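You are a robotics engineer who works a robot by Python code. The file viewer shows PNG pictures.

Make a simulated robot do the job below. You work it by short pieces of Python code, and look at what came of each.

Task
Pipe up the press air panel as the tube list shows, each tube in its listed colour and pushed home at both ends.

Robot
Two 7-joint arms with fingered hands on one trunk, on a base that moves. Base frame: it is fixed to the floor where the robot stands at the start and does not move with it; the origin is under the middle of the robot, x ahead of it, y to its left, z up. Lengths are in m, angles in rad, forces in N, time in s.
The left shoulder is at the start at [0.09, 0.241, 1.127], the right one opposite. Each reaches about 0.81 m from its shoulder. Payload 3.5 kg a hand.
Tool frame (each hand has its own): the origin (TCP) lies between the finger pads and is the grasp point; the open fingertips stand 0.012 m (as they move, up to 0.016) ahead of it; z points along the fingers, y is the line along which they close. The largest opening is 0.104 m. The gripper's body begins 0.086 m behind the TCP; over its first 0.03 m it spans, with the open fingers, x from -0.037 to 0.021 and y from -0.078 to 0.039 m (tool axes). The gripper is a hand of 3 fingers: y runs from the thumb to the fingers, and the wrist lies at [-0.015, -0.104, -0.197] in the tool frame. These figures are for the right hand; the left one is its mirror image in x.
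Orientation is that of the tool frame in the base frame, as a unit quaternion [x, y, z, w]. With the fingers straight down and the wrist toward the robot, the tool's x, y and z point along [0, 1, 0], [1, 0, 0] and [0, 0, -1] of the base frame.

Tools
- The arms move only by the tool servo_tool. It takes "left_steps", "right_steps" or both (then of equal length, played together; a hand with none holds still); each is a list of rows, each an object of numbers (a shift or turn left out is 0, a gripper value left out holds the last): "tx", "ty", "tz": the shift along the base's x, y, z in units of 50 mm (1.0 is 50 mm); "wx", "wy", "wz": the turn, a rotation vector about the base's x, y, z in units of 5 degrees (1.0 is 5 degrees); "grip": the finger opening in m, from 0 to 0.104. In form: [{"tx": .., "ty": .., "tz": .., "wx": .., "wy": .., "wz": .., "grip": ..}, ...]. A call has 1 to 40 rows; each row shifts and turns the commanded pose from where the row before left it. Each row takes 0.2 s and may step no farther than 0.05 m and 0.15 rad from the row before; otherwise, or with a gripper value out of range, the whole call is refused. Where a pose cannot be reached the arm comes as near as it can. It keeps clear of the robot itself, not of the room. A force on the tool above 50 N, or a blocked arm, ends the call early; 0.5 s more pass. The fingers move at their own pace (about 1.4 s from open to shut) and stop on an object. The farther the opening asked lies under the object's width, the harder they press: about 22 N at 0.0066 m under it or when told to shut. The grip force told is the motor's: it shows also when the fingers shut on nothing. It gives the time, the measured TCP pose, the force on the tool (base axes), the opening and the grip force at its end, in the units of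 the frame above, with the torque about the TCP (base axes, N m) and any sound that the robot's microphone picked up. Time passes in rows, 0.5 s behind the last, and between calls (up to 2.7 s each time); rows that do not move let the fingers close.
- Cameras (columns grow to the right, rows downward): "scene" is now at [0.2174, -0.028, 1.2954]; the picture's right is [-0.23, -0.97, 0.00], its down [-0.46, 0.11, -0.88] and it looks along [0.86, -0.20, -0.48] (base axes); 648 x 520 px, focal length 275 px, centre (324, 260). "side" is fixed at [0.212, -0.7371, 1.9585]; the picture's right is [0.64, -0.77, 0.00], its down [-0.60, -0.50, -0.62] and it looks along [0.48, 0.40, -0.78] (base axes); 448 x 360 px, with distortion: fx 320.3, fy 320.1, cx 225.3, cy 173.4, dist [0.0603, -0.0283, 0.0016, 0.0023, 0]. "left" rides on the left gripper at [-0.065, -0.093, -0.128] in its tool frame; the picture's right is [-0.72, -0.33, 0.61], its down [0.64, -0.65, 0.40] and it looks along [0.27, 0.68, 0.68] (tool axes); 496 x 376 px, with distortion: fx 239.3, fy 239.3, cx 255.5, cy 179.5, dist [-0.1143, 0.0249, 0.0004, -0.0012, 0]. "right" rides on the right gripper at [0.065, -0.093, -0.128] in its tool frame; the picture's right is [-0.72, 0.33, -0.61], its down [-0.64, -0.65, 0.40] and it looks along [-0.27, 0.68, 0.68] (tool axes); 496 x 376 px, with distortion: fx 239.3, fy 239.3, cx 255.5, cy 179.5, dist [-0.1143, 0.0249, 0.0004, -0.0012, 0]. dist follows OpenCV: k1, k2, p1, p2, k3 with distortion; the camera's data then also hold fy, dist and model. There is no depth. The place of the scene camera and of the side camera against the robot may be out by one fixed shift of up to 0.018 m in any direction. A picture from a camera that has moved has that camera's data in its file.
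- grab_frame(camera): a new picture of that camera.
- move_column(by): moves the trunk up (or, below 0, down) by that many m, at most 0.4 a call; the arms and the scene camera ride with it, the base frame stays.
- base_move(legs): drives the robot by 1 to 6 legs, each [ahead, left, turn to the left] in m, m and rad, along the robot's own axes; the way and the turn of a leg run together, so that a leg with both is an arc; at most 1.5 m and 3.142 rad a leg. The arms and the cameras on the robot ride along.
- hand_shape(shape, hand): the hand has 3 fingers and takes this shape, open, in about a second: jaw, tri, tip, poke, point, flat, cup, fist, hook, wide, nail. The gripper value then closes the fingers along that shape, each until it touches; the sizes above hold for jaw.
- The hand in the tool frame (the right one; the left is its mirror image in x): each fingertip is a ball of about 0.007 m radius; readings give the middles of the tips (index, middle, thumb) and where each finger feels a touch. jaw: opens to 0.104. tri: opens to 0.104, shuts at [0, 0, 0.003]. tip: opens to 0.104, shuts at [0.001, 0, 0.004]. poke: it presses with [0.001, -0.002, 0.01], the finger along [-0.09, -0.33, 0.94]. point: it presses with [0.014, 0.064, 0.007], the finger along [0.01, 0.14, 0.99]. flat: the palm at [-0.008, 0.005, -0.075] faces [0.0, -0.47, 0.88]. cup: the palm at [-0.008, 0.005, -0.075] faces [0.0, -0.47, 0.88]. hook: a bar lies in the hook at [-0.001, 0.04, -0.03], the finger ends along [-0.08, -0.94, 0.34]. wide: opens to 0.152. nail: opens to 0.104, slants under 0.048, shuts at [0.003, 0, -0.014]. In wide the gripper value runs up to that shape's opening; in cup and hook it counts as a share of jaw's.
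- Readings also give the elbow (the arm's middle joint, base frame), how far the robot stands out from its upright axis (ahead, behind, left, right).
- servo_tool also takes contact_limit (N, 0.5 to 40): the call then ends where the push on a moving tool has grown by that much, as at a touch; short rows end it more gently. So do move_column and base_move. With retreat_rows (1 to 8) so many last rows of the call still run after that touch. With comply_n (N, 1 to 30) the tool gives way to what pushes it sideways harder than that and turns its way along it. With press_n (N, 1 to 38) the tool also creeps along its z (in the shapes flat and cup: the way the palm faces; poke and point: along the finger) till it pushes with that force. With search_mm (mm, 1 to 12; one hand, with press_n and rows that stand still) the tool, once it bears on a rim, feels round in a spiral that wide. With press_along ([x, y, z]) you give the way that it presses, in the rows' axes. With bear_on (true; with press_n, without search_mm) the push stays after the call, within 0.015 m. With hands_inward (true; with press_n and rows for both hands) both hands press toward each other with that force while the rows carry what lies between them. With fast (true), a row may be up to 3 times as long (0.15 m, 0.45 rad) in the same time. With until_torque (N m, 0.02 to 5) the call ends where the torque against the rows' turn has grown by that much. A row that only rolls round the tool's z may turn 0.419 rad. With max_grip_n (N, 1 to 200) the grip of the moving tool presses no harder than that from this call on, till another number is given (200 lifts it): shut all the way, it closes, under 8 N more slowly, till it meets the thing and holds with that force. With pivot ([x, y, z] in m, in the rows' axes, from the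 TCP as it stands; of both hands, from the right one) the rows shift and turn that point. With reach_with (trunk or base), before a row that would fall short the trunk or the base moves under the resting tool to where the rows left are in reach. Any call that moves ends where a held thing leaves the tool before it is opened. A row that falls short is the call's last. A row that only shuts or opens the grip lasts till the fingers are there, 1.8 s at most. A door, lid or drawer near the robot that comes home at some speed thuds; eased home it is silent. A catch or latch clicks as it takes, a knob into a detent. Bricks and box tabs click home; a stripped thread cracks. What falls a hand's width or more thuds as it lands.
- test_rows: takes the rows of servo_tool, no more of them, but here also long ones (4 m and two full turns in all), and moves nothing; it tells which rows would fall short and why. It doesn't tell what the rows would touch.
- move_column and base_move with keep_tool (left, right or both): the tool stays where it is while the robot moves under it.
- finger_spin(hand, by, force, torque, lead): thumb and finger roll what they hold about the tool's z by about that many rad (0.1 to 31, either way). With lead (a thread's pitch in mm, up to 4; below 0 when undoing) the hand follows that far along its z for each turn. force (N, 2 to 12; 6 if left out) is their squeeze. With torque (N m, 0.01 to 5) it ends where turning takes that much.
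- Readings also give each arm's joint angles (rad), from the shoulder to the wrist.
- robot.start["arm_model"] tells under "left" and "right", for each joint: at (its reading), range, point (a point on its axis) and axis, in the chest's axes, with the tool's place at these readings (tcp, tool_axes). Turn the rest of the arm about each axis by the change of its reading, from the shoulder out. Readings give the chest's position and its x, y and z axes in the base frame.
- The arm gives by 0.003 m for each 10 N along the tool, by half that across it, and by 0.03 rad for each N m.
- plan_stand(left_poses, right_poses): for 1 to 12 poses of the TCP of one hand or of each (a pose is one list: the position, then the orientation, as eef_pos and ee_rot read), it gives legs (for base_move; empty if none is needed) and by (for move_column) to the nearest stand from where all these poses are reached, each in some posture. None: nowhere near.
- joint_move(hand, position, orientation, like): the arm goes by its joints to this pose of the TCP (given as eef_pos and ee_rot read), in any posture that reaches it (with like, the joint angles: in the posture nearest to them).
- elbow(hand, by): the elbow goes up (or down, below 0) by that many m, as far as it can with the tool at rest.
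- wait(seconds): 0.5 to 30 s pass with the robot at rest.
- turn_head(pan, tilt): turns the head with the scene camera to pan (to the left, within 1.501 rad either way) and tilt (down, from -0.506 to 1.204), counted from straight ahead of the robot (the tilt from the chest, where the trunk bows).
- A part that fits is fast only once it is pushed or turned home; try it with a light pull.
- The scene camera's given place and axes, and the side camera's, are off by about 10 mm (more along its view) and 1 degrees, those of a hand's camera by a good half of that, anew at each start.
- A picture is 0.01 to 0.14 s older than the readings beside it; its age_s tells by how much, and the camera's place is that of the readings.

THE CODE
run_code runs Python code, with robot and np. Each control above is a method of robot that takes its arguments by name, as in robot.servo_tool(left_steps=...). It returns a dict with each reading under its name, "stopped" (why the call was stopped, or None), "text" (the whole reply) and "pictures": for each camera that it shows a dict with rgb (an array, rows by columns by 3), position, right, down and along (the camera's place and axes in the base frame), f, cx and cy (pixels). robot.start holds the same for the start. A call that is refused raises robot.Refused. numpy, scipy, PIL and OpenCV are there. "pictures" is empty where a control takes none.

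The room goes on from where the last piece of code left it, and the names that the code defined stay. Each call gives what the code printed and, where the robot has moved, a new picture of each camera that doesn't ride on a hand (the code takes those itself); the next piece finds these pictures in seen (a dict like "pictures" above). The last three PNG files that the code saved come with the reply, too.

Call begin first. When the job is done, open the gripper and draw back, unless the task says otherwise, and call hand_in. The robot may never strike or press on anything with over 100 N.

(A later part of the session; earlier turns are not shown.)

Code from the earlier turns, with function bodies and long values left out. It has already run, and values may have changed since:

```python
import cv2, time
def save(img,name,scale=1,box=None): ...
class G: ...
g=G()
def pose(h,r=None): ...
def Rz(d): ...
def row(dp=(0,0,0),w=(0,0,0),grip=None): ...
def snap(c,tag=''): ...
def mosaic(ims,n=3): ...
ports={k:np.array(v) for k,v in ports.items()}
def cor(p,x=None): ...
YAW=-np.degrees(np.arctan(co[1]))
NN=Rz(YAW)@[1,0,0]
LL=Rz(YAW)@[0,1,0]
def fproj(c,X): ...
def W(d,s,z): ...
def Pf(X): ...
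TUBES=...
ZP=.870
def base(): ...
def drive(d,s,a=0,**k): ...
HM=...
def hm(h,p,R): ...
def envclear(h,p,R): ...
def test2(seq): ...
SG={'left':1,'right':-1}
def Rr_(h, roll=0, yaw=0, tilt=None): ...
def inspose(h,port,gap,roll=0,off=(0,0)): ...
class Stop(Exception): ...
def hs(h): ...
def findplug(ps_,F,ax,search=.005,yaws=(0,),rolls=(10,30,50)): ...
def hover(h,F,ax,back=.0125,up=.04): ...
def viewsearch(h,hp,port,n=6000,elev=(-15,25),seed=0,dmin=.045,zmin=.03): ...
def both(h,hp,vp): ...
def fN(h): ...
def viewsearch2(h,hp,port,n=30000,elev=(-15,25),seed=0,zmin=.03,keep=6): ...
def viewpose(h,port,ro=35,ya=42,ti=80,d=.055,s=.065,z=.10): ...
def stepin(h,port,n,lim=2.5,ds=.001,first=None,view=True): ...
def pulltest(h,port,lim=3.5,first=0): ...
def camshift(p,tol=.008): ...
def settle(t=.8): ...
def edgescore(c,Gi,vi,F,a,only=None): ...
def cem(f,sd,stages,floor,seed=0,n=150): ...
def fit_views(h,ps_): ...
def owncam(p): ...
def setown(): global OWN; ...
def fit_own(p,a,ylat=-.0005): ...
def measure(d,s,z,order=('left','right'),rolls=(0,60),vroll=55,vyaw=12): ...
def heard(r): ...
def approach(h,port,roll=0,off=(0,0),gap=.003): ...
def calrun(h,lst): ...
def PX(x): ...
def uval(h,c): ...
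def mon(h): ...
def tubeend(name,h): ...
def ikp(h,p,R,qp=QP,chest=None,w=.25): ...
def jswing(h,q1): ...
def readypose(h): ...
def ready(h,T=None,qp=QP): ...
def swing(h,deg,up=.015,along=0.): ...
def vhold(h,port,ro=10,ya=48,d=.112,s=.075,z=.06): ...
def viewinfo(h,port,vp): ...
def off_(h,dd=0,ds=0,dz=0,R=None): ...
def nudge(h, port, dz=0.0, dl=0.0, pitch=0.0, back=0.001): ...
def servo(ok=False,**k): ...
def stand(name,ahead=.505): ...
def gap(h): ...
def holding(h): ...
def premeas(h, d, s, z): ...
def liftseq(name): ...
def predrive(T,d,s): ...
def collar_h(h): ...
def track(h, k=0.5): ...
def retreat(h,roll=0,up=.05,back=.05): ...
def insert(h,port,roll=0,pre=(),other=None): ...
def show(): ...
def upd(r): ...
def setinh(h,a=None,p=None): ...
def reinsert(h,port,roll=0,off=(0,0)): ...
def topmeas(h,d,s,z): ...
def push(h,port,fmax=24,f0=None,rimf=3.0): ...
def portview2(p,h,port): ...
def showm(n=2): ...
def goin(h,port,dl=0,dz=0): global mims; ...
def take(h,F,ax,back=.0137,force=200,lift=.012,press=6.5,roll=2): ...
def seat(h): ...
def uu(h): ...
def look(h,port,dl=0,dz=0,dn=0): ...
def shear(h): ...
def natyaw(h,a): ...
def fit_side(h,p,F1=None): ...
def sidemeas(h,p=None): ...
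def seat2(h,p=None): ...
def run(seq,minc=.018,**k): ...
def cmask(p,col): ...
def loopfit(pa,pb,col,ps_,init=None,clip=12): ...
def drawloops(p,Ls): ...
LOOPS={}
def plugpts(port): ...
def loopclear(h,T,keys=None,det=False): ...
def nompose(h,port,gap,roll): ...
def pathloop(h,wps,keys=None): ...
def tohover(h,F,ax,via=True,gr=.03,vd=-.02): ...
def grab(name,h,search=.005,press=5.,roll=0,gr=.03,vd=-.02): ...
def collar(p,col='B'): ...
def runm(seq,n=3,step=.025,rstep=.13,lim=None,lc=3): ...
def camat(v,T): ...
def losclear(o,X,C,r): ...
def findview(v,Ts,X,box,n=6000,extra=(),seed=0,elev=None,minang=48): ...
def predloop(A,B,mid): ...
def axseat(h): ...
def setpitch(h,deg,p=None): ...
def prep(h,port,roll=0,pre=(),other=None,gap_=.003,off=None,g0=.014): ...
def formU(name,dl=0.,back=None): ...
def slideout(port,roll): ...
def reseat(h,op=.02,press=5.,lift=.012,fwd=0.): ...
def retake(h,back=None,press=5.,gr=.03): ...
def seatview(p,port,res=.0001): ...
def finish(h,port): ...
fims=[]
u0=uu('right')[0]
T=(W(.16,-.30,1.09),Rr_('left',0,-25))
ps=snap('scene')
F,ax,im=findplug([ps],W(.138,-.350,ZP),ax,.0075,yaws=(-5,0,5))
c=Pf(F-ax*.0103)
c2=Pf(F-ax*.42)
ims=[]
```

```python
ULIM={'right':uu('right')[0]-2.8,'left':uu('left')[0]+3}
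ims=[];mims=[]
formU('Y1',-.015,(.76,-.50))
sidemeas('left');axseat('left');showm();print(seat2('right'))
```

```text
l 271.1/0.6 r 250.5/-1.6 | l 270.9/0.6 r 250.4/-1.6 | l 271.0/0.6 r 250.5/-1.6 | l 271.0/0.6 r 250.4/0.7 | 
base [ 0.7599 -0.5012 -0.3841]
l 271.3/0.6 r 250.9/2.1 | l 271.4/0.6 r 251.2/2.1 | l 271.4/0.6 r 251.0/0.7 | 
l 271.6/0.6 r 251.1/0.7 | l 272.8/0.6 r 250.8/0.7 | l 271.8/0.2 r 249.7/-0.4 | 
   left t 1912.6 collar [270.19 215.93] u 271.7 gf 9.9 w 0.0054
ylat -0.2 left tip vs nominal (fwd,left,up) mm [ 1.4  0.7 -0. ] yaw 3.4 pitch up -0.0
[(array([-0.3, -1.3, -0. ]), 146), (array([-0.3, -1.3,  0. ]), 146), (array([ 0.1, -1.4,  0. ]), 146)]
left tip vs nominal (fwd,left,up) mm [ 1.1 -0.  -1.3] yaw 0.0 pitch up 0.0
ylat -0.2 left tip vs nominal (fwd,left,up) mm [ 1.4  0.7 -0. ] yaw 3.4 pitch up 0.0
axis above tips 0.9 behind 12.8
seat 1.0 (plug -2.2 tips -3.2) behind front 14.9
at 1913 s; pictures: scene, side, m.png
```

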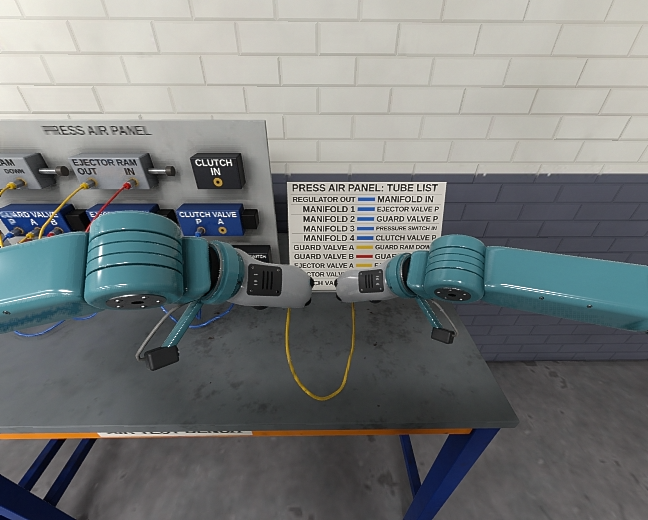

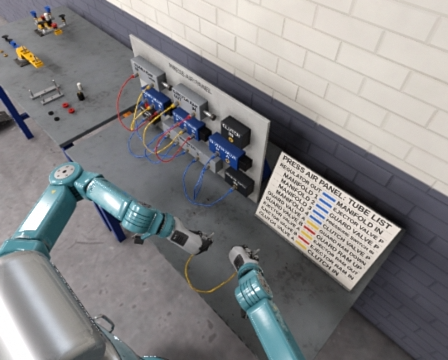

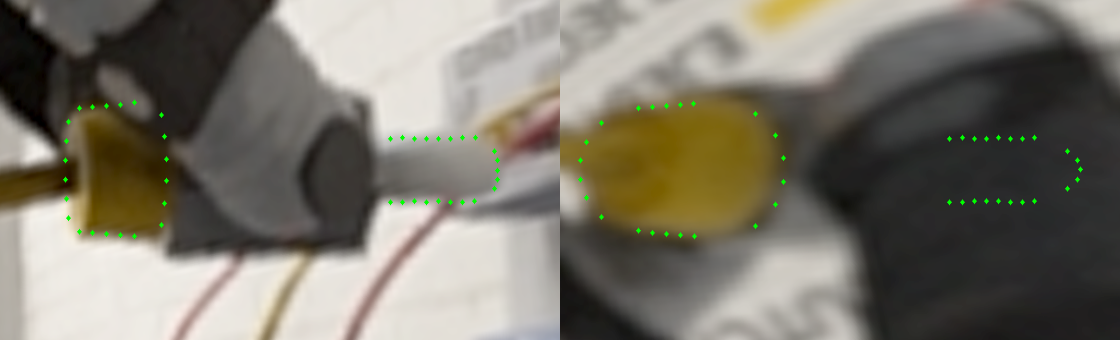

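```python
mims=[]
T=((W(.17,-.255,1.255),Rr_('left',-8,0)),(W(.17,-.42,1.22),Rr_('right',0,0)))
runm([predrive(T,.655,-.315)],4,step=.018,rstep=.1)
drive(.70,-.315);print(uu('left'),uu('right'))
drive(.655,-.315)
runm([((W(.10,-.263,1.215),Rr_('left',-14,0)),(W(.105,-.425,1.265),Rr_('right',0,0)))],2,step=.018)
prep('left','CIN',-14,off=(-.0007,-.0003));print(uu('right'))
```

```text
l 272.0/0.2 r 250.0/1.9 | l 272.2/0.2 r 250.1/1.9 | l 272.2/2.3 r 249.8/1.9 | l 272.1/2.3 r 249.8/-2.3 | 
base [ 0.6995 -0.3153 -0.0976]
(271.8, array([270.4 , 216.13])) (251.3, array([250.4, 216.3]))
base [ 0.6605 -0.3191 -0.4414]
l 272.1/0.8 r 250.5/-0.3 | l 272.2/0.8 r 250.2/-0.3 | 
[[0.061 0.032 0.309 0.186]] every row is in reach
left  (3 rows) [[118], []]
   left t 1926.4 collar [270.72 215.82] u 272.3 gf 9.8 w 0.0087
ylat -0.2 left tip vs nominal (fwd,left,up) mm [ 0.8 -1.1 -0.2] yaw -0.6 pitch up 0.0
approach err [-0.4 -0.6 -0.1] [0.5 0.3 0.5] [-0.3  0. ]
F [ 0.1  0.4 -0.1] (array([ 2.5, -1.6,  0.3]), array([-0.3,  0. ])) 1.4
(249.7, array([249.48, 215.06]))
at 1931 s; pictures: scene, side, m.png
```

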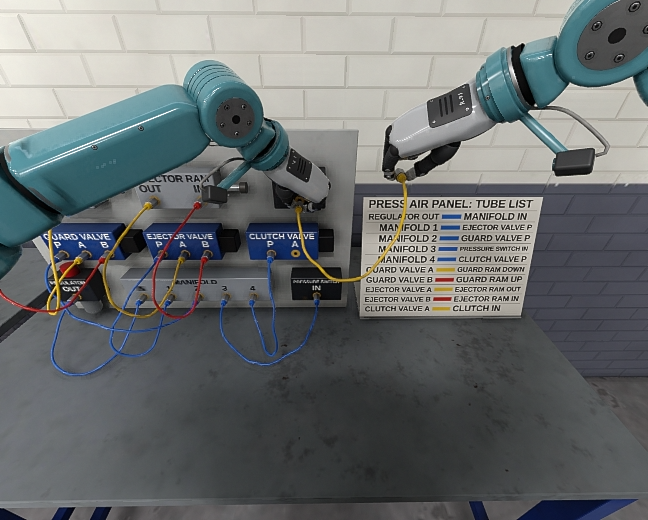

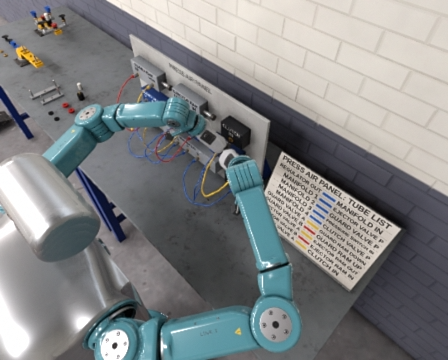

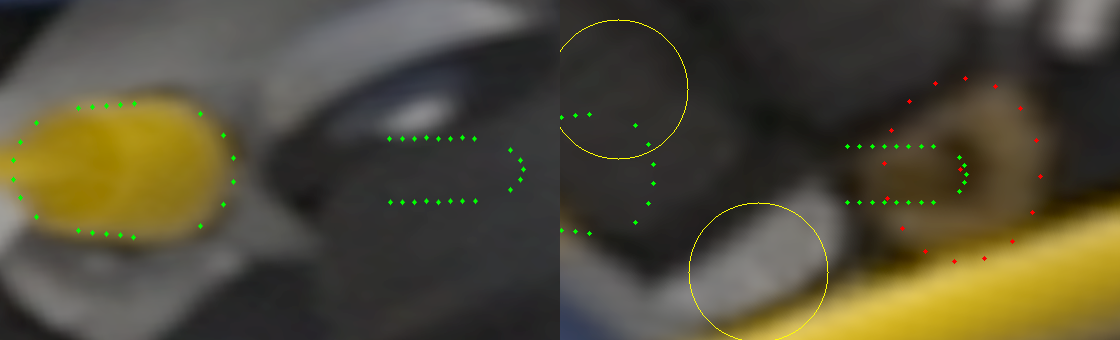

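```python
goin('left','CIN',.8,.6);showm();print(uu('right'))
```

```text
[ 3.1 -0.3  0.8] [-0.  -0.1  0.1] 10;  [0.6 0.7 0.4] [0.  0.3 0. ] 10;  [-0.4 -0.4  0.9] [ 1.9 -0.1 -0.4] 17;  [-0.9  0.6  0.7] [ 0.1 -0.4  0.7] 10;  [-4.1 -0.6  0.8] [ 0.9 -0.9 -0.3] 10;  [-4.  -1.6  0.4] [ 2.5 -0.5 -0.2] 18;  [-4.3 -1.   0.3] [ 3.5 -1.1 -0.8] 22;  [-7.  -0.5  1.4] [ 4.  -1.5  0.3] 22;  [-7.3 -0.9  1.8] [ 6.5 -0.3 -0.1] 22;  [-7.9 -1.3  0.2] [10.3  0.7  0.2] 22;  [-10.5  -2.5   2.7] [11.5 -0.2  0.2] 22;  [-11.3  -1.3   1.6] [13.6  0.6 -0.3] 22;SOUND: heard: snap
  [-15.7  -0.8   1.6] [11.8  1.6 -0.1] 22;
snap
eased [-13.3   1.1   0.6] [ 2.8  0.7 -0.3]
pull [-12.8   1.2   0.6] [-0.8  1.2 -0.1] 0.0233
pull [-13.4  -0.2   0.5] [-3.9  1.6  0.6] 0.0233
pull ok True
(249.2, array([249.13, 214.8 ]))
at 1949 s; pictures: scene, side, m.png
```

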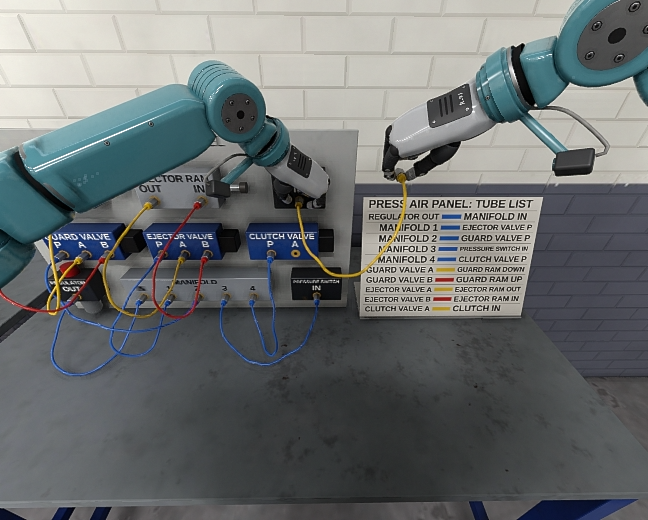

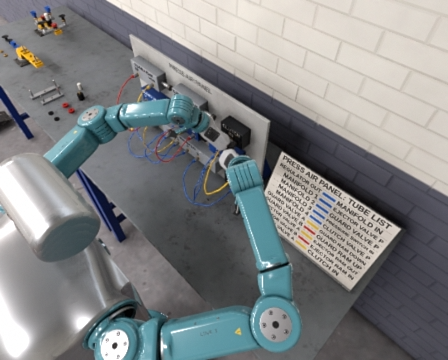

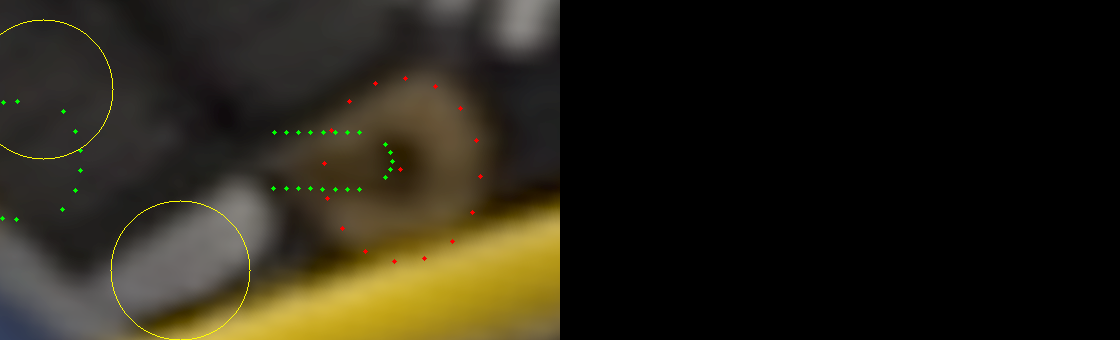

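```python
retreat('left',-14);print(uu('right'))
runm([(None,(W(.17,-.415,1.245),Rr_('right',0,0)))],2,step=.018)
runm([((W(.066,-.305,1.262),Rr_('left',30,10,58)),None)],1)
mims=[];sidemeas('right');showm();axseat('right');print(g.st['right_fingertips'],gap('right'))
Y1_=predloop(ports['CIN']-NN*.029,ports['CA']-NN*.04,W(.165,-.228,1.065));Y2_=predloop(ports['CIN']-NN*.029,ports['CA']-NN*.04,W(.17,-.26,1.07))
Ts=[inspose('right','CA',gp,30) for gp in(.002,-.015,.015)]
print([loopclear('right',T,['M3','M4']) for T in Ts],[envclear('right',*T) for T in Ts])
VS=findview('left',Ts,ports['CA']-NN*.004,[(.04,.14),(-.24,-.12),(1.15,1.27),(-15,45),(10,60),(60,100)],n=8000,extra=[Y1_,Y2_],elev=12)
for o in VS[:6]:print(np.round(o[1:4],3),np.round(o[4],3),test2([(o[5],None)])[:22],pathloop('left',[o[5]]),min(loopclear('left',o[5]).values()))
```

```text
(249.3, array([249.19, 214.85]))
r 249.9/0.1 | r 250.6/0.1 | 
r 250.3/0.1 | 
   right t 1956.3 collar [249.99 215.26] u 250.3 gf 9.8 w 0.0088
ylat 0.6 right tip vs nominal (fwd,left,up) mm [ 3.1 -0.3 -0.6] yaw -3.7 pitch up 0.0
[(array([ 2.2,  2.8, -0.6]), 123), (array([ 2.2,  2.9, -0.7]), 123), (array([ 2.2,  2.8, -0.7]), 123)]
right tip vs nominal (fwd,left,up) mm [5.3 0.6 2.5] yaw 0.0 pitch up 0.7
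ylat 0.6 right tip vs nominal (fwd,left,up) mm [ 2.9 -0.2 -0.1] yaw -3.7 pitch up 0.7
axis above tips 0.2 behind 15.5
[[0.0005, 0.0132, 0.0049], [-0.0084, -0.0016, -0.0578], [0.0004, -0.013, 0.0024]] 0.0262
[{'M3': 106, 'M4': 32, 'plug': 25}, {'M3': 106, 'M4': 32, 'plug': 25}, {'M3': 108, 'M4': 32, 'plug': 28}] [(np.float64(0.021457043514125564), np.float64(0.16219405675075027)), (np.float64(0.004457043514125642), np.float64(0.16219405675075027)), (np.float64(0.034457043514125554), np.float64(0.16219405675075027))]
[ 0.212 48.322 14.127] [ 0.044 -0.198  1.201 12.008 13.486 99.581] every row is in reach
 [29] 29
[ 0.229 52.935 29.864] [ 0.043 -0.227  1.203 15.133 23.576 75.95 ] every row is in reach
 [18] 18
[ 0.241 49.457 25.096] [ 0.042 -0.21   1.164 20.344 14.652 61.843] every row is in reach
 [13] 25
[ 0.251 48.819 20.304] [ 0.057 -0.175  1.214 15.609 12.882 91.073] every row is in reach
 [15] 15
[ 0.247 49.351 23.001] [ 0.067 -0.2    1.213  6.359 18.04  92.984] every row is in reach
 [18] 18
[ 0.241 48.559 26.094] [ 0.061 -0.225  1.177 26.593 22.562 62.738] every row is in reach
 [25] 29
at 1956 s; pictures: scene, side, m.png
```

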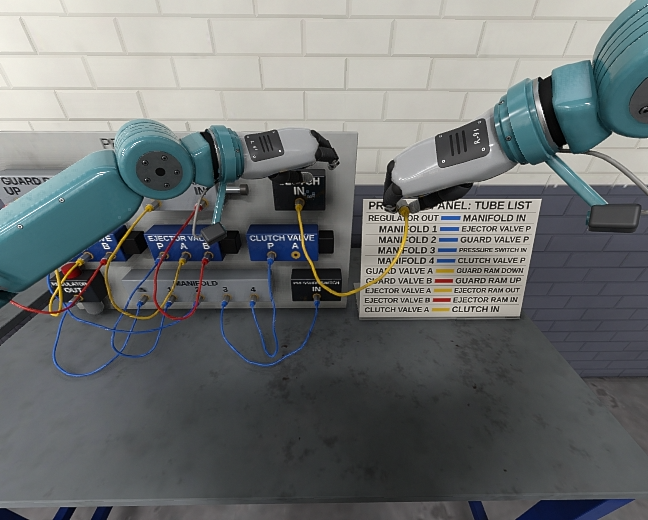

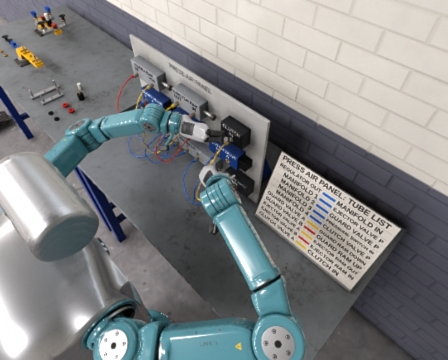

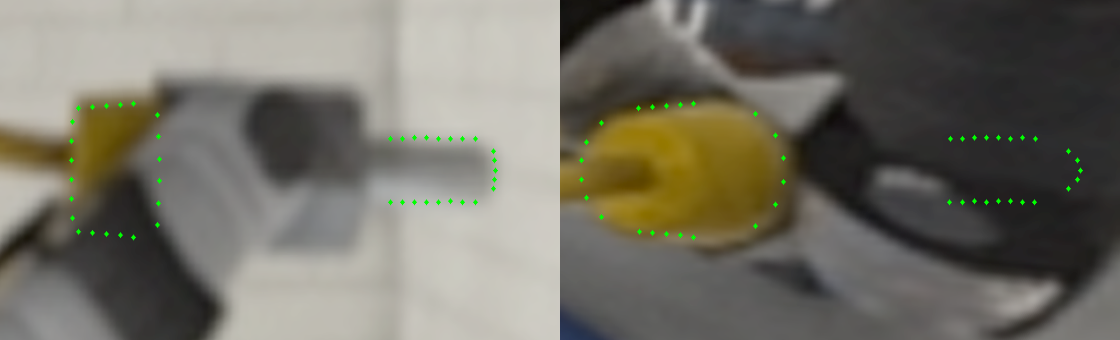

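```python
mims=[];setpitch('right',1.6)
VW=(W(.052,-.21,1.215),Rr_('left',12,18,92));print(loopclear('left',VW),envclear('left',*VW))
runm([((W(.06,-.24,1.25),Rr_('left',18,15,80)),None)],1)
runm([(VW,(W(.14,-.345,1.16),Rr_('right',15,0))),(None,(W(.08,-.288,1.10),Rr_('right',30,0)))],3,step=.015,rstep=.09)
prep('right','CA',30,g0=.012,off=(-.0011,-.0008))
save(np.hstack([g.pv['rgb'],snap('right')['rgb']]),'r.png',1.6)
```

```text
ylat 0.6 right tip vs nominal (fwd,left,up) mm [ 2.9 -0.2  0.5] yaw -3.6 pitch up 1.6
{'GA': 165, 'M1': 149, 'M2': 192, 'M4': 130, 'M3': 180, 'GB': 208, 'EA': 76, 'EB': 26, 'plug': 45} (np.float64(0.037212406819347406), np.float64(0.23212683666196554))
r 250.4/0.1 | 
r 250.8/0.1 | r 250.2/0.1 | r 250.5/0.1 | 
r 250.6/0.1 | r 250.5/0.1 | r 250.7/-0.5 | 
[[0.058 0.031 0.164 0.159]] every row is in reach
left  (3 rows) [[], [27]]
   right t 1966.0 collar [249.72 215.36] u 250.1 gf 10.0 w 0.0092
ylat 0.5 right tip vs nominal (fwd,left,up) mm [ 2.9 -0.8  0.2] yaw -4.6 pitch up 1.6
approach err [ 0.5  0.1 -0.7] [0.6 0.9 0.8] [0.3 0.2]
F [-0.1 -0.6 -0.5] (array([ 2.1, -0.2, -1.4]), array([ 0.3, -0.1])) -0.5
at 1970 s; pictures: scene, side, m.png, r.png
```

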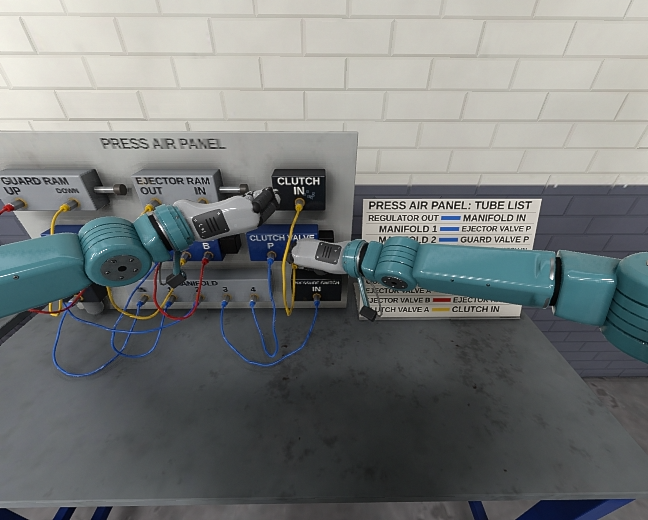

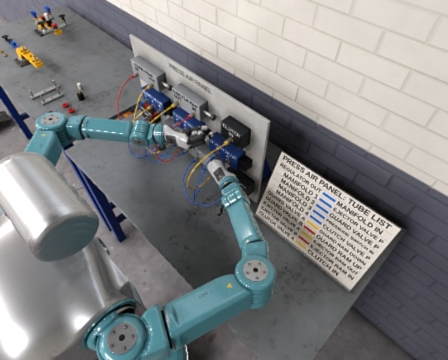

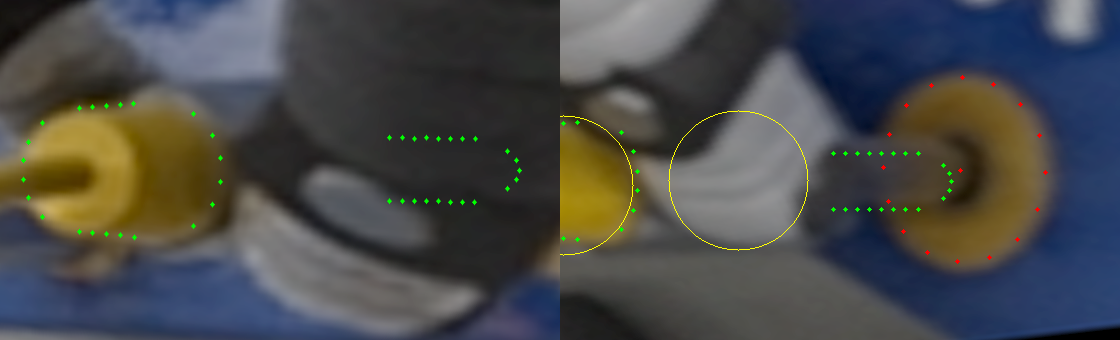

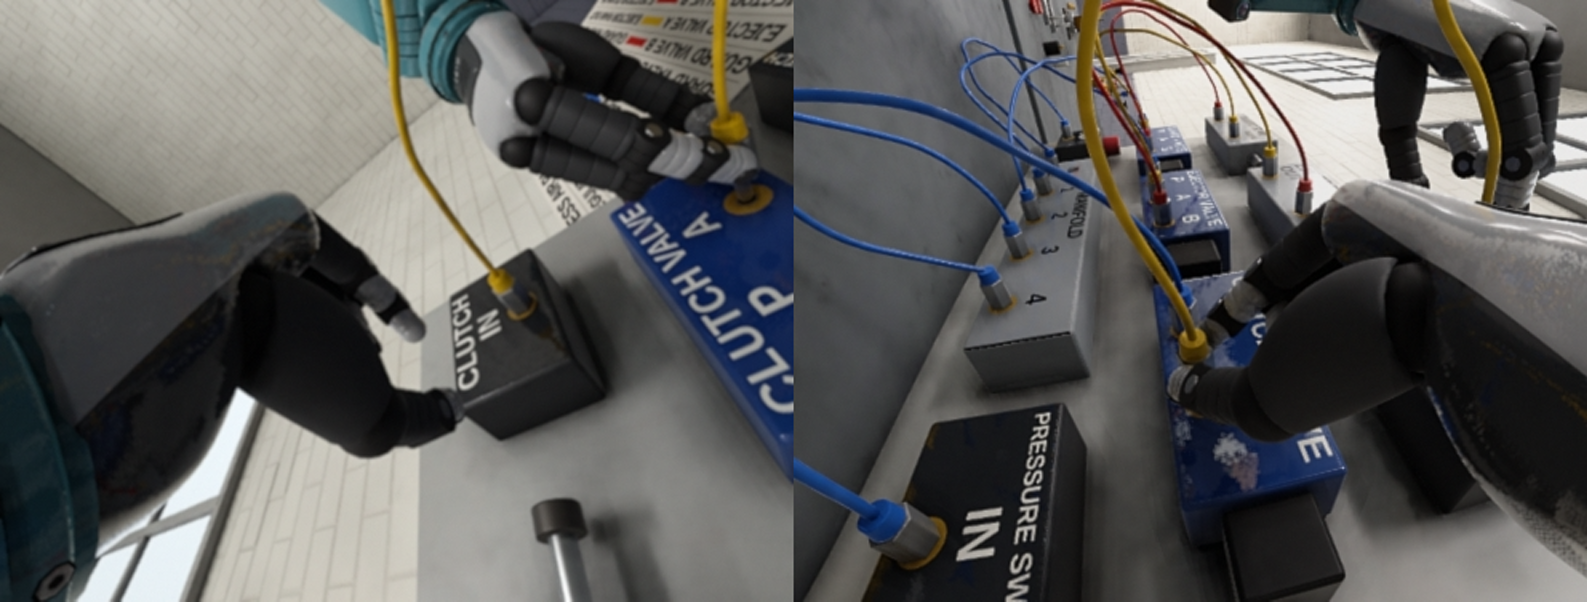

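```python
goin('right','CA',-.7,.1);showm()
```

```text
[ 0.7 -2.  -2.3] [ 0.  -0.3 -0.3] 10;  [ 1.  -2.1 -0.8] [-0.2  0.3 -0.2] 10;  [-2.8 -0.5 -1.2] [ 0.   0.6 -0.1] 10;  [-1.9 -2.2 -1.2] [ 1.9  0.4 -0.4] 10;  [-3.8 -2.3 -0.1] [ 1.9  0.2 -0.6] 10;  [-4.1 -2.5  0.2] [ 2.4 -0.3 -0.2] 22;  [-5.8 -1.  -0.1] [ 3.5  0.3 -0.4] 22;  [-6.7 -1.2 -0.7] [ 4.4  0.3 -0.2] 21;  [-8.4 -2.1 -0.8] [ 7.1 -0.3 -0. ] 22;  [-10.6  -1.5  -0.2] [ 9.3 -0.3 -0.4] 22;  [-10.8   0.2  -0.2] [12.6 -0.6 -0.2] 22;SOUND: heard: snap
  [-15.1  -1.2  -0.1] [10.1 -1.4 -0.5] 22;
snap
eased [-13.1  -2.1  -0.4] [ 0.7  1.2 -0.7]
pull [-12.1  -1.9  -1.5] [-1.9  0.8 -0. ] 0.0243
pull [-11.9  -1.9  -1.3] [-4.   0.7 -1.5] 0.0243
pull ok True
at 1988 s; pictures: scene, side, m.png
```

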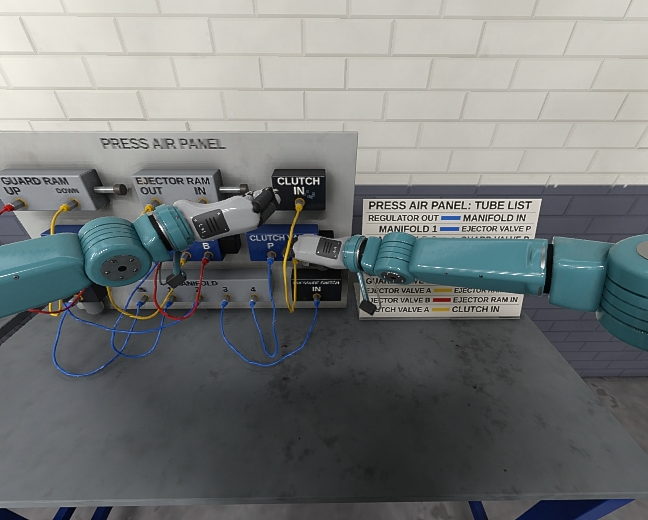

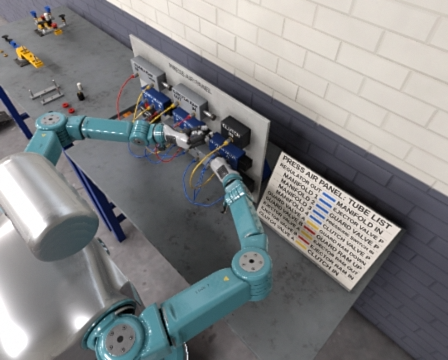

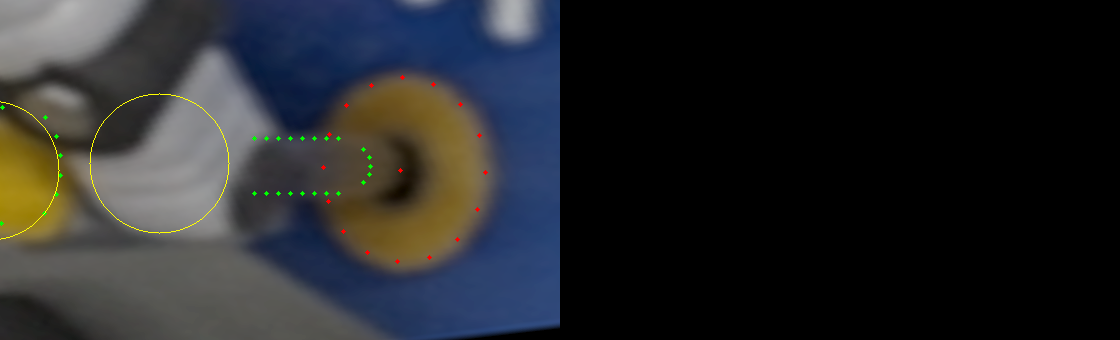

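```python
slideout('CA',30)
wl=[(W(.08,-.22,1.28),Rr_('left',10,15,70)),(W(.21,-.12,1.28),Rr_('left',0,0))];print(pathloop('left',wl))
run([(wl[0],(W(.17,-.42,1.20),Rr_('right',0,0))),(wl[1],None)],step=.03,rstep=.14);settle(.5)
g.v6=(snap('scene'),snap('left'),snap('right'))
LOOPS['CA']=loopfit('CA','CIN','Y',g.v6,init=np.array([W(.09,-.255,1.045),W(.145,-.255,1.04),W(.165,-.25,1.075),W(.135,-.25,1.125),W(.085,-.26,1.16)]),clip=7)
print((np.array([Pf(x) for x in LOOPS['CA'][::7]])*1000).round().astype(int).tolist());print(g.done)
CHK=[]
def shots(Ts):
    for T in Ts:
        pl=pathloop('right',[T]);t=test2([(None,T)])
        if min(pl)<20 or not t.startswith('every'): print('skip',pl,t[:80]);continue
        run([(None,T)],step=.03,rstep=.14);settle(.5);CHK.append(snap('right'))
shots([(W(.10,-.37,1.17),Rr_('right',0,15,55)),(W(.10,-.38,1.04),Rr_('right',0,15,55))])
save(np.hstack([p['rgb'] for p in CHK]),'r.png',1.6)
```

```text
[-8, 7, 47]
[24, 99]
[[29, -253, 1063], [70, -257, 1050], [114, -258, 1041], [156, -257, 1049], [180, -255, 1085], [169, -253, 1125], [135, -254, 1156], [95, -261, 1175], [49, -265, 1182]]
{'REG': 'B1', 'MIN': 'B1', 'M1': 'B2', 'EP': 'B2', 'GP': 'B3', 'M2': 'B3', 'M3': True, 'PS': True, 'M4': True, 'CP': True, 'GA': True, 'GDN': True, 'GUP': True, 'GB': True, 'EOUT': True, 'EA': True, 'EIN': True, 'EB': True, 'CIN': True, 'CA': True}
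at 2006 s; pictures: scene, side, r.png
```

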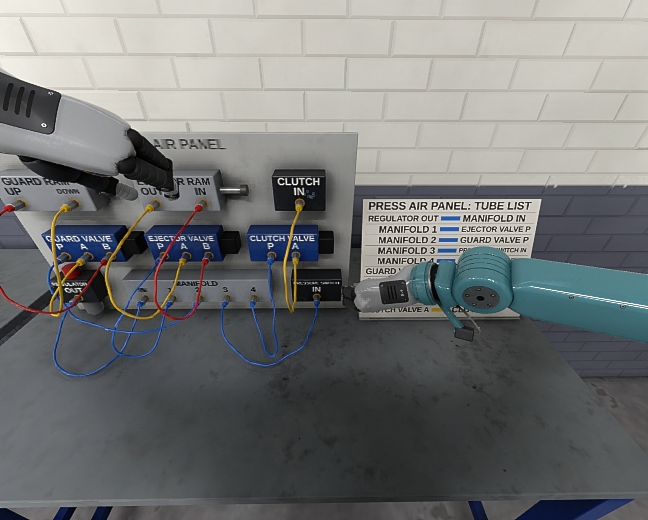

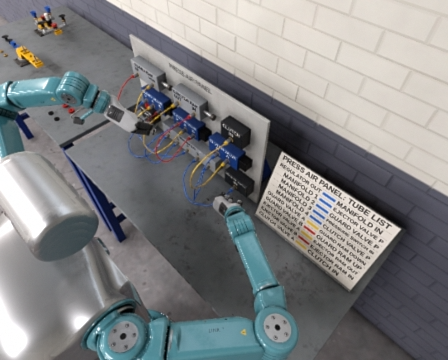

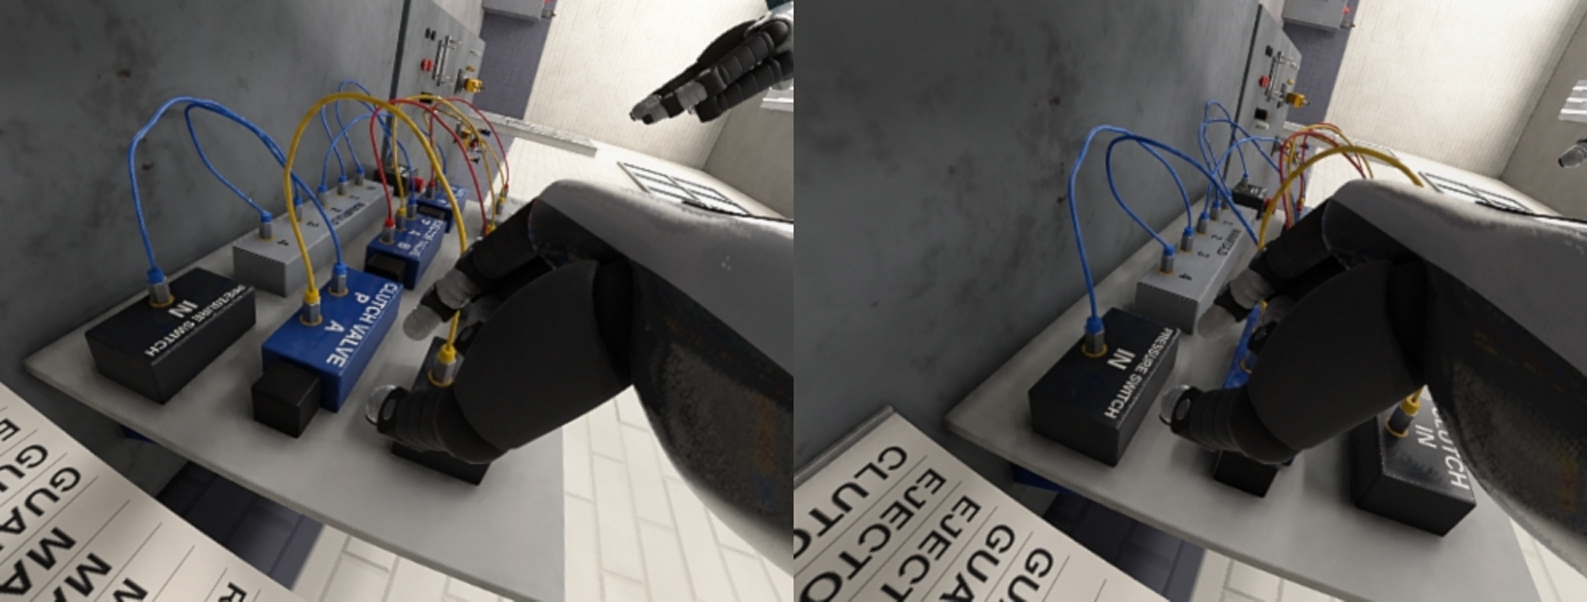

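```python
shots([(W(.12,-.40,1.24),Rr_('right',0,15,55)),(W(.09,-.33,1.28),Rr_('right',0,25,65))])
run([((W(.20,-.06,1.29),Rr_('left',0,0)),(W(.13,-.36,1.30),Rr_('right',0,10,55)))],step=.03,rstep=.14)
def safe_drive(d,s):
    b=base();sh=W(d,s,0)-W(b[0],b[1],0)
    m=min(min(loopclear(h,(pose(h)[0]+sh*t,pose(h)[1])).values()) for h in SG for t in np.linspace(0,1,12))
    if m<25: raise Stop('drive clearance %s'%m)
    drive(d,s)
safe_drive(.66,-.10)
shots([(W(.09,-.17,1.27),Rr_('right',0,25,65)),(W(.085,-.165,1.15),Rr_('right',10,25,65)),(W(.085,-.17,1.27),Rr_('right',0,25,65)),(W(.12,-.14,1.30),Rr_('right',0,10,55))])
print(len(CHK))
```

```text
base [ 0.6593 -0.0979 -0.3268]
skip [5] every row is in reach
left  (3 rows)
7
at 2019 s; pictures: scene, side
```

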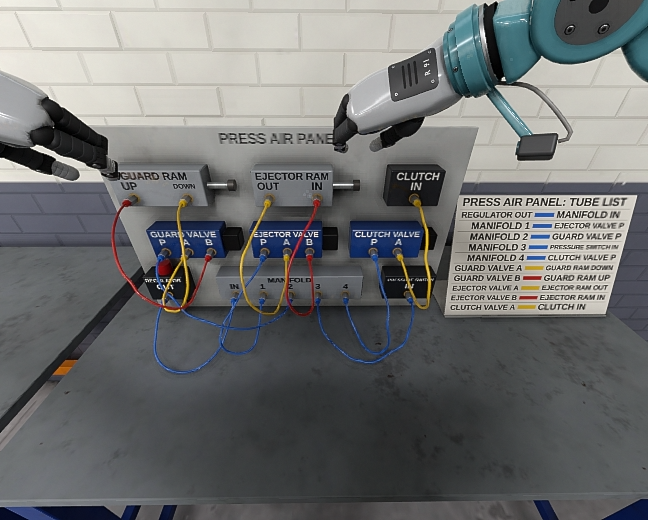

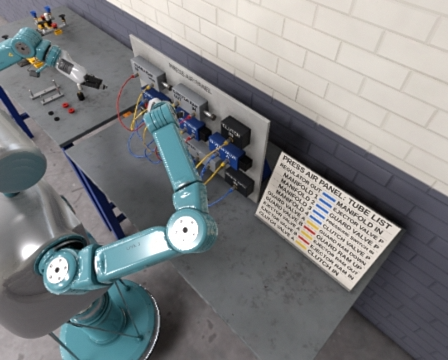

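```python
safe_drive(.66,.13)
shots([(W(.09,.08,1.27),Rr_('right',0,25,65)),(W(.075,.14,1.27),Rr_('right',-10,25,70)),(W(.13,.06,1.29),Rr_('right',0,10,55))])
wl=[(W(.17,.40,1.22),Rr_('left',0,0)),(W(.10,.37,1.14),Rr_('left',0,15,55)),(W(.10,.37,1.04),Rr_('left',0,15,55))];print(pathloop('left',wl),test2([(w,None) for w in wl]))
for w in wl:
    if min(pathloop('left',[w]))<20:print('skip');break
    run([(w,None)],step=.03,rstep=.14);settle(.5);CHK.append(snap('left'))
def bestview(port,k=0):
    sc=[];PP=np.vstack([plugpts(p) for p in g.done if p!=port]);LP=np.vstack([LOOPS[q_] for q_ in LOOPS])
    for p in CHK+[g.v6[2],g.v5[2],g.v4[2],g.v3[2]][:1]:
        c=cor(p);v=p['cam'];X=ports[port]-NN*.008;w=c['position']-X;D=np.linalg.norm(w)
        if -w@c['along']/D<.65:continue
        u=fproj(c,np.array([X,X-NN*.025]))
        if u.min()<12 or u[:,0].max()>484 or u[:,1].max()>364:continue
        A=hm(v,*pose(v,p['st']))
        if losclear(c['position'],X,A[:14],HM[:14,3])<.012 or losclear(c['position'],X,PP,.009)<.005:continue
        sc.append((np.sqrt(1-(w@NN/D)**2)**2/D*(1 if v=='right' else .7),p))
    sc.sort(key=lambda t:-t[0]);return sc[k][1] if len(sc)>k else None
order=['REG','MIN','M1','EP','M2','GP','M3','PS','M4','CP','GA','GDN','GB','GUP','EA','EOUT','EB','EIN','CA','CIN']
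V=[]
for p_ in order:
    b_=bestview(p_);V.append(cv2.resize(seatview(b_,p_),(392,238)) if b_ is not None else np.zeros((238,392,3),np.uint8))
save(mosaic(V,4),'m.png')
```

```text
base [0.6605 0.1295 0.017 ]
[154, 86, 86] every row is in reach
left  (6 rows)
at 2031 s; pictures: scene, side, m.png
```

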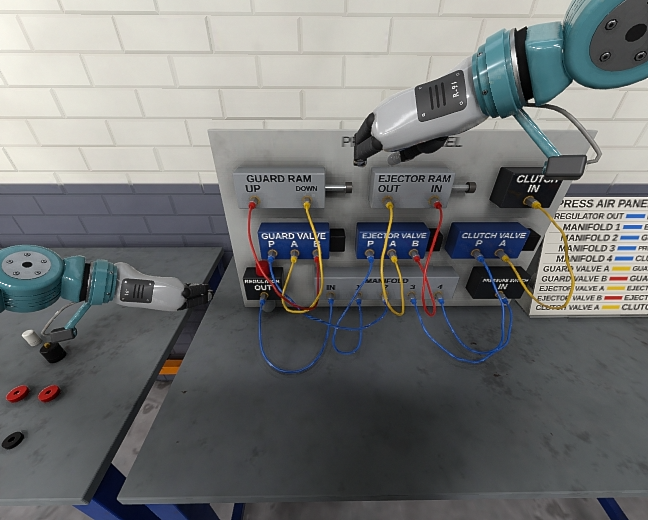

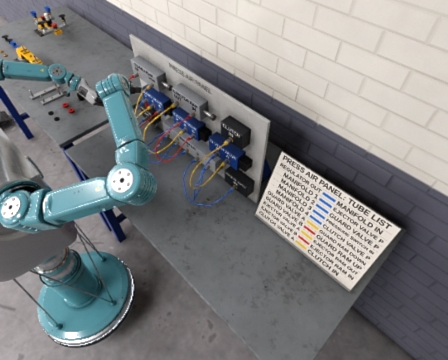

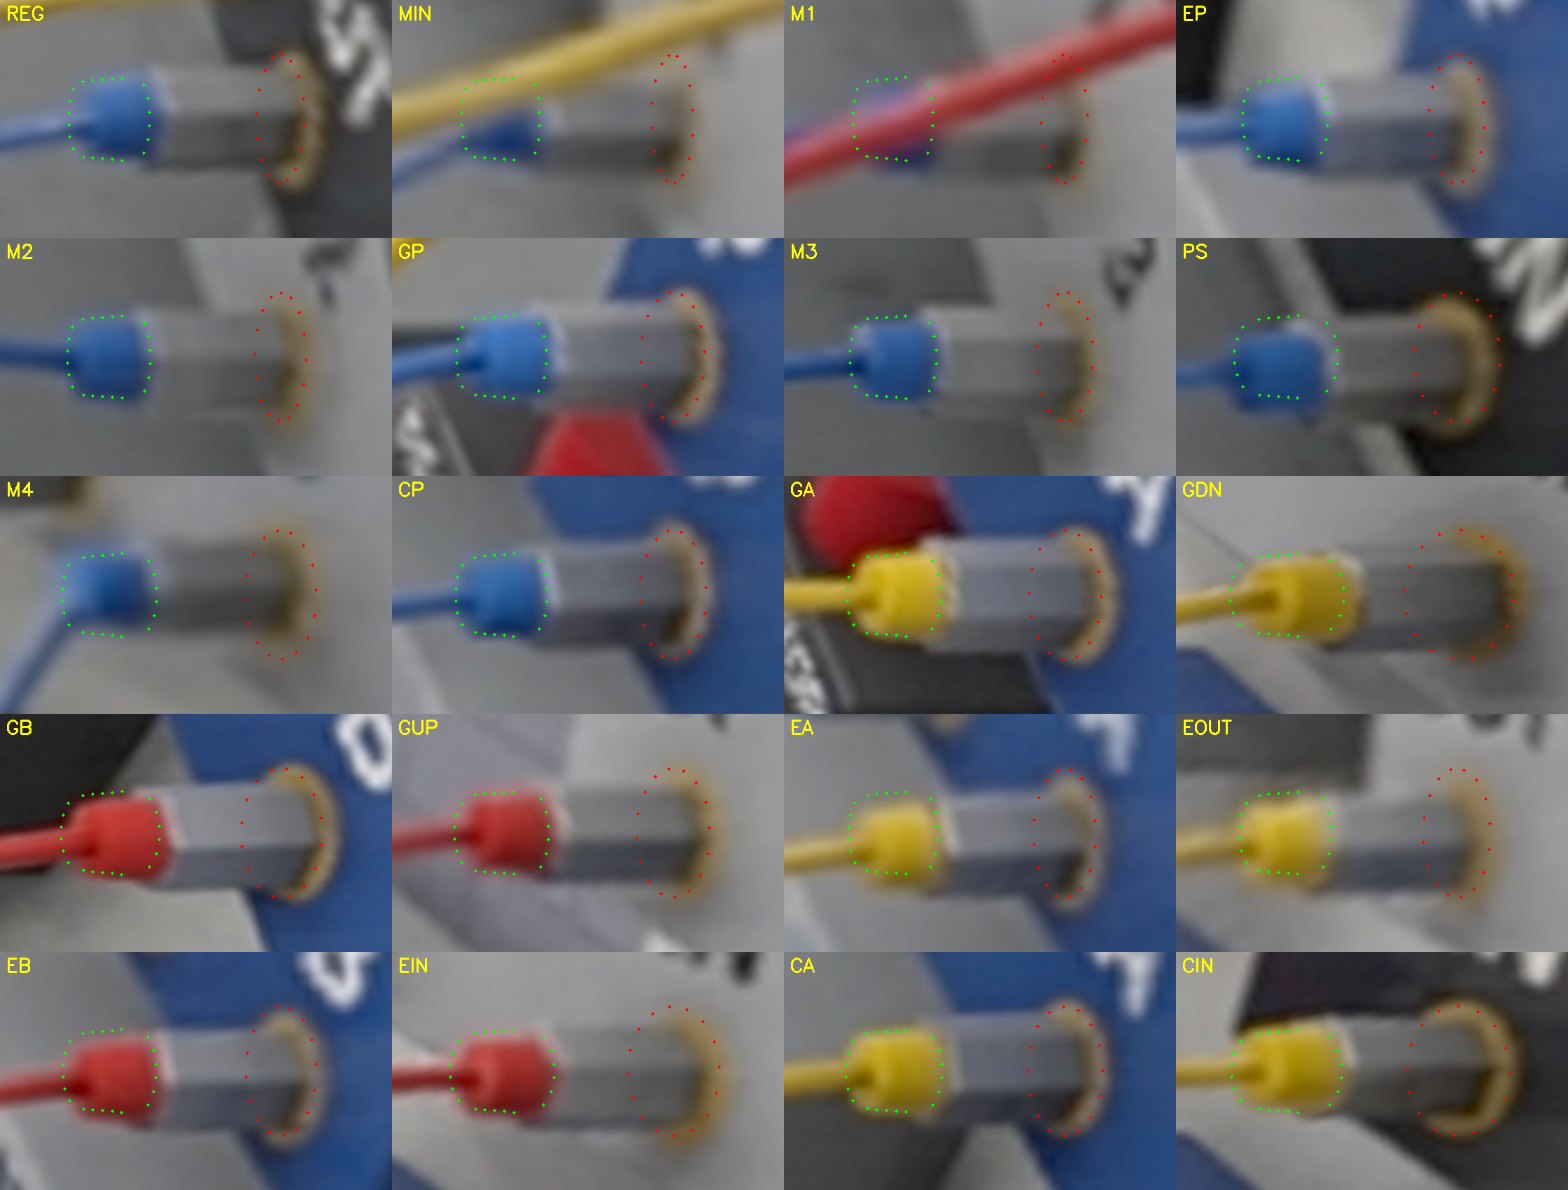

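```python
wl=[(W(.16,.42,1.16),Rr_('left',0,0)),(W(.19,.44,1.24),Rr_('left',0,-10))];print(pathloop('left',wl))
run([(wl[0],None),(wl[1],(W(.19,-.18,1.28),Rr_('right',0,-10)))],step=.03,rstep=.14)
drive(.84,.10);drive(.84,-.15)
b=base();T=((W(b[0]-.49,b[1]+.36,1.06),Rr_('left',0,-20)),(W(b[0]-.49,b[1]-.36,1.06),Rr_('right',0,-20)));print(test2([T]))
run([T],step=.03,rstep=.14)
servo(left_steps=[row(grip=.09),row()],right_steps=[row(grip=.09),row()]);settle(2.)
print(Pf(pose('left')[0]),Pf(pose('right')[0]),fN('left'),fN('right'),g.st['left_gripper_width'],g.st['right_gripper_width'])
ps=snap('scene');save(cv2.resize(ps['rgb'][100:330,130:560],None,fx=3.6,fy=3.6,interpolation=cv2.INTER_CUBIC),'s.png');print(g.mishaps)
```

```text
[106, 149]
base [ 0.8393  0.0995 -0.3841]
base [ 0.8418 -0.1481 -0.6706]
every row is in reach
left  (4 rows)
[0.3524 0.211  1.061 ] [ 0.3521 -0.5088  1.059 ] [-0.  0. -0.] [ 0.1  0.2 -0. ] 0.0896 0.0935
['B1 left plug slipped from left pinch, fell ~10 cm on the bench (t=172)', 'B1 right plug slipped from right pinch, fell ~12 cm on bench, thud (t=175)', 'B1 right plug left the pinch at MANIFOLD IN, fell 8 cm on bench (t=323)', 'M3 plug touched the port rim 3 times (<=7 N) before it went in', 'fifth blue tube: right plug slipped from the pinch once and fell ~9 cm onto the bench', 'M4 plug swung aside in the pinch at the port rim (4 N)', 'EIN pull test: fingers slid off the plug and put ~14 N side load on it']
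at 2045 s; pictures: scene, side, s.png
```

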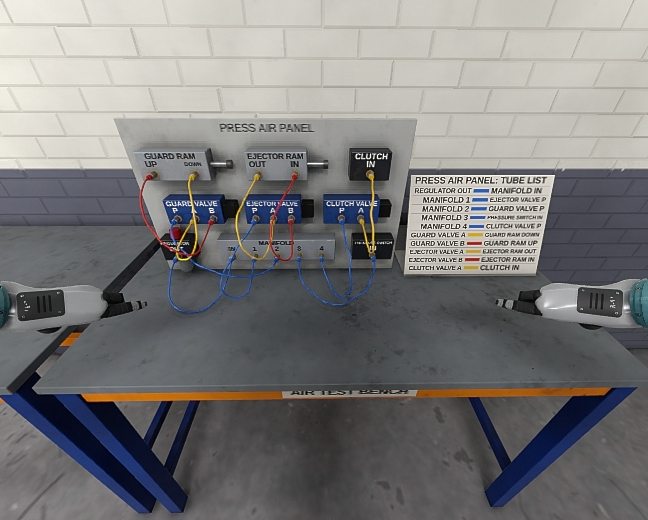

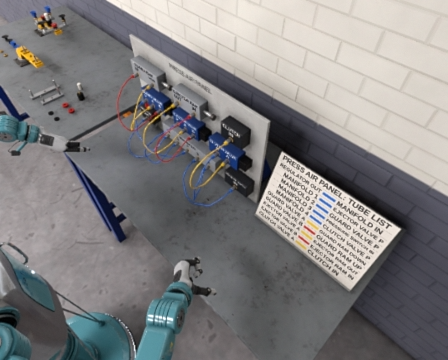

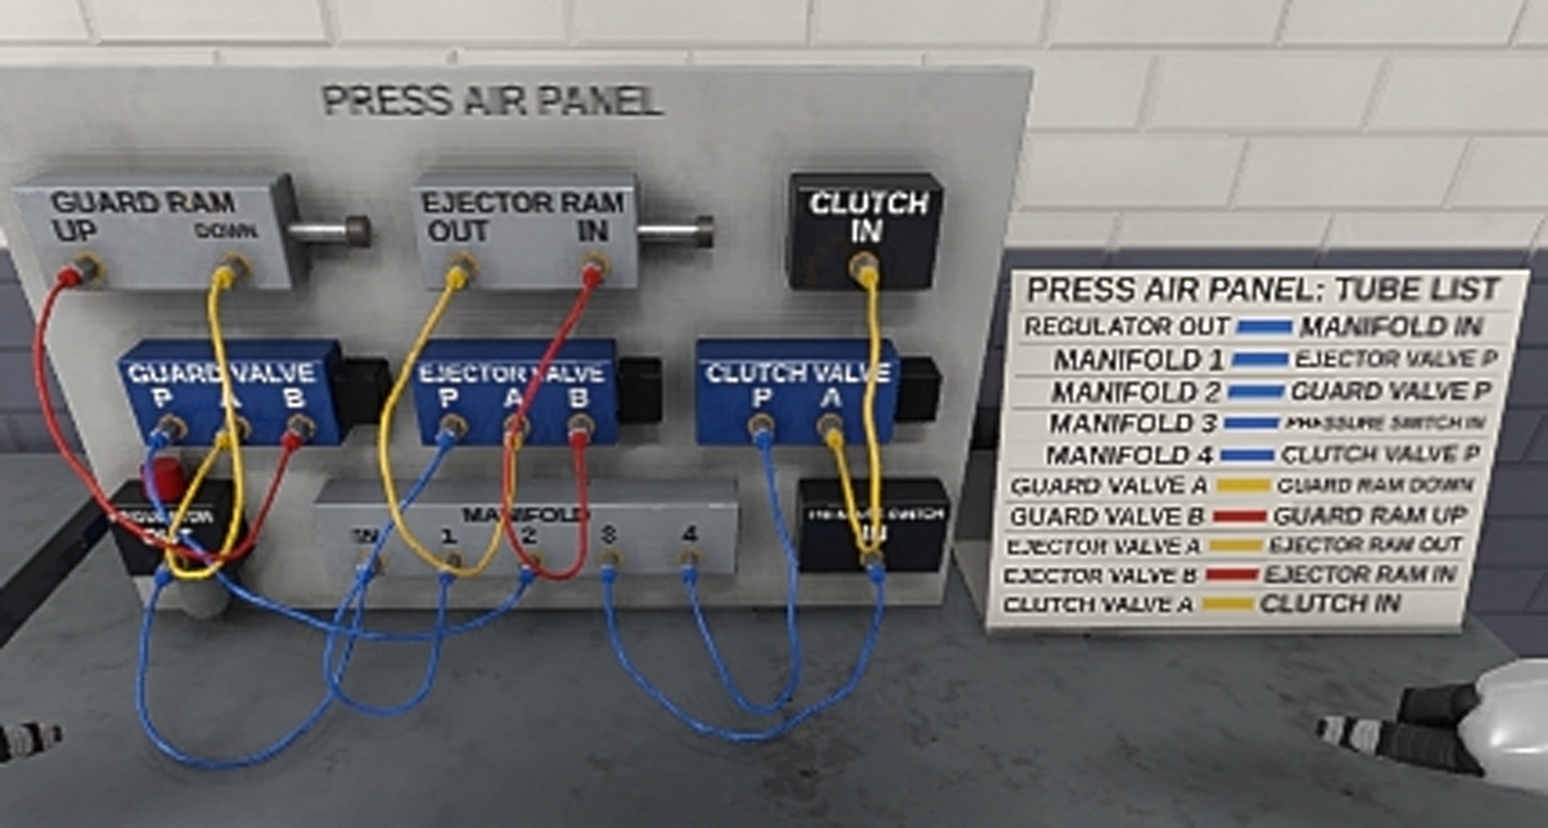

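Request:
hand_in()

```text
Handed in.
```

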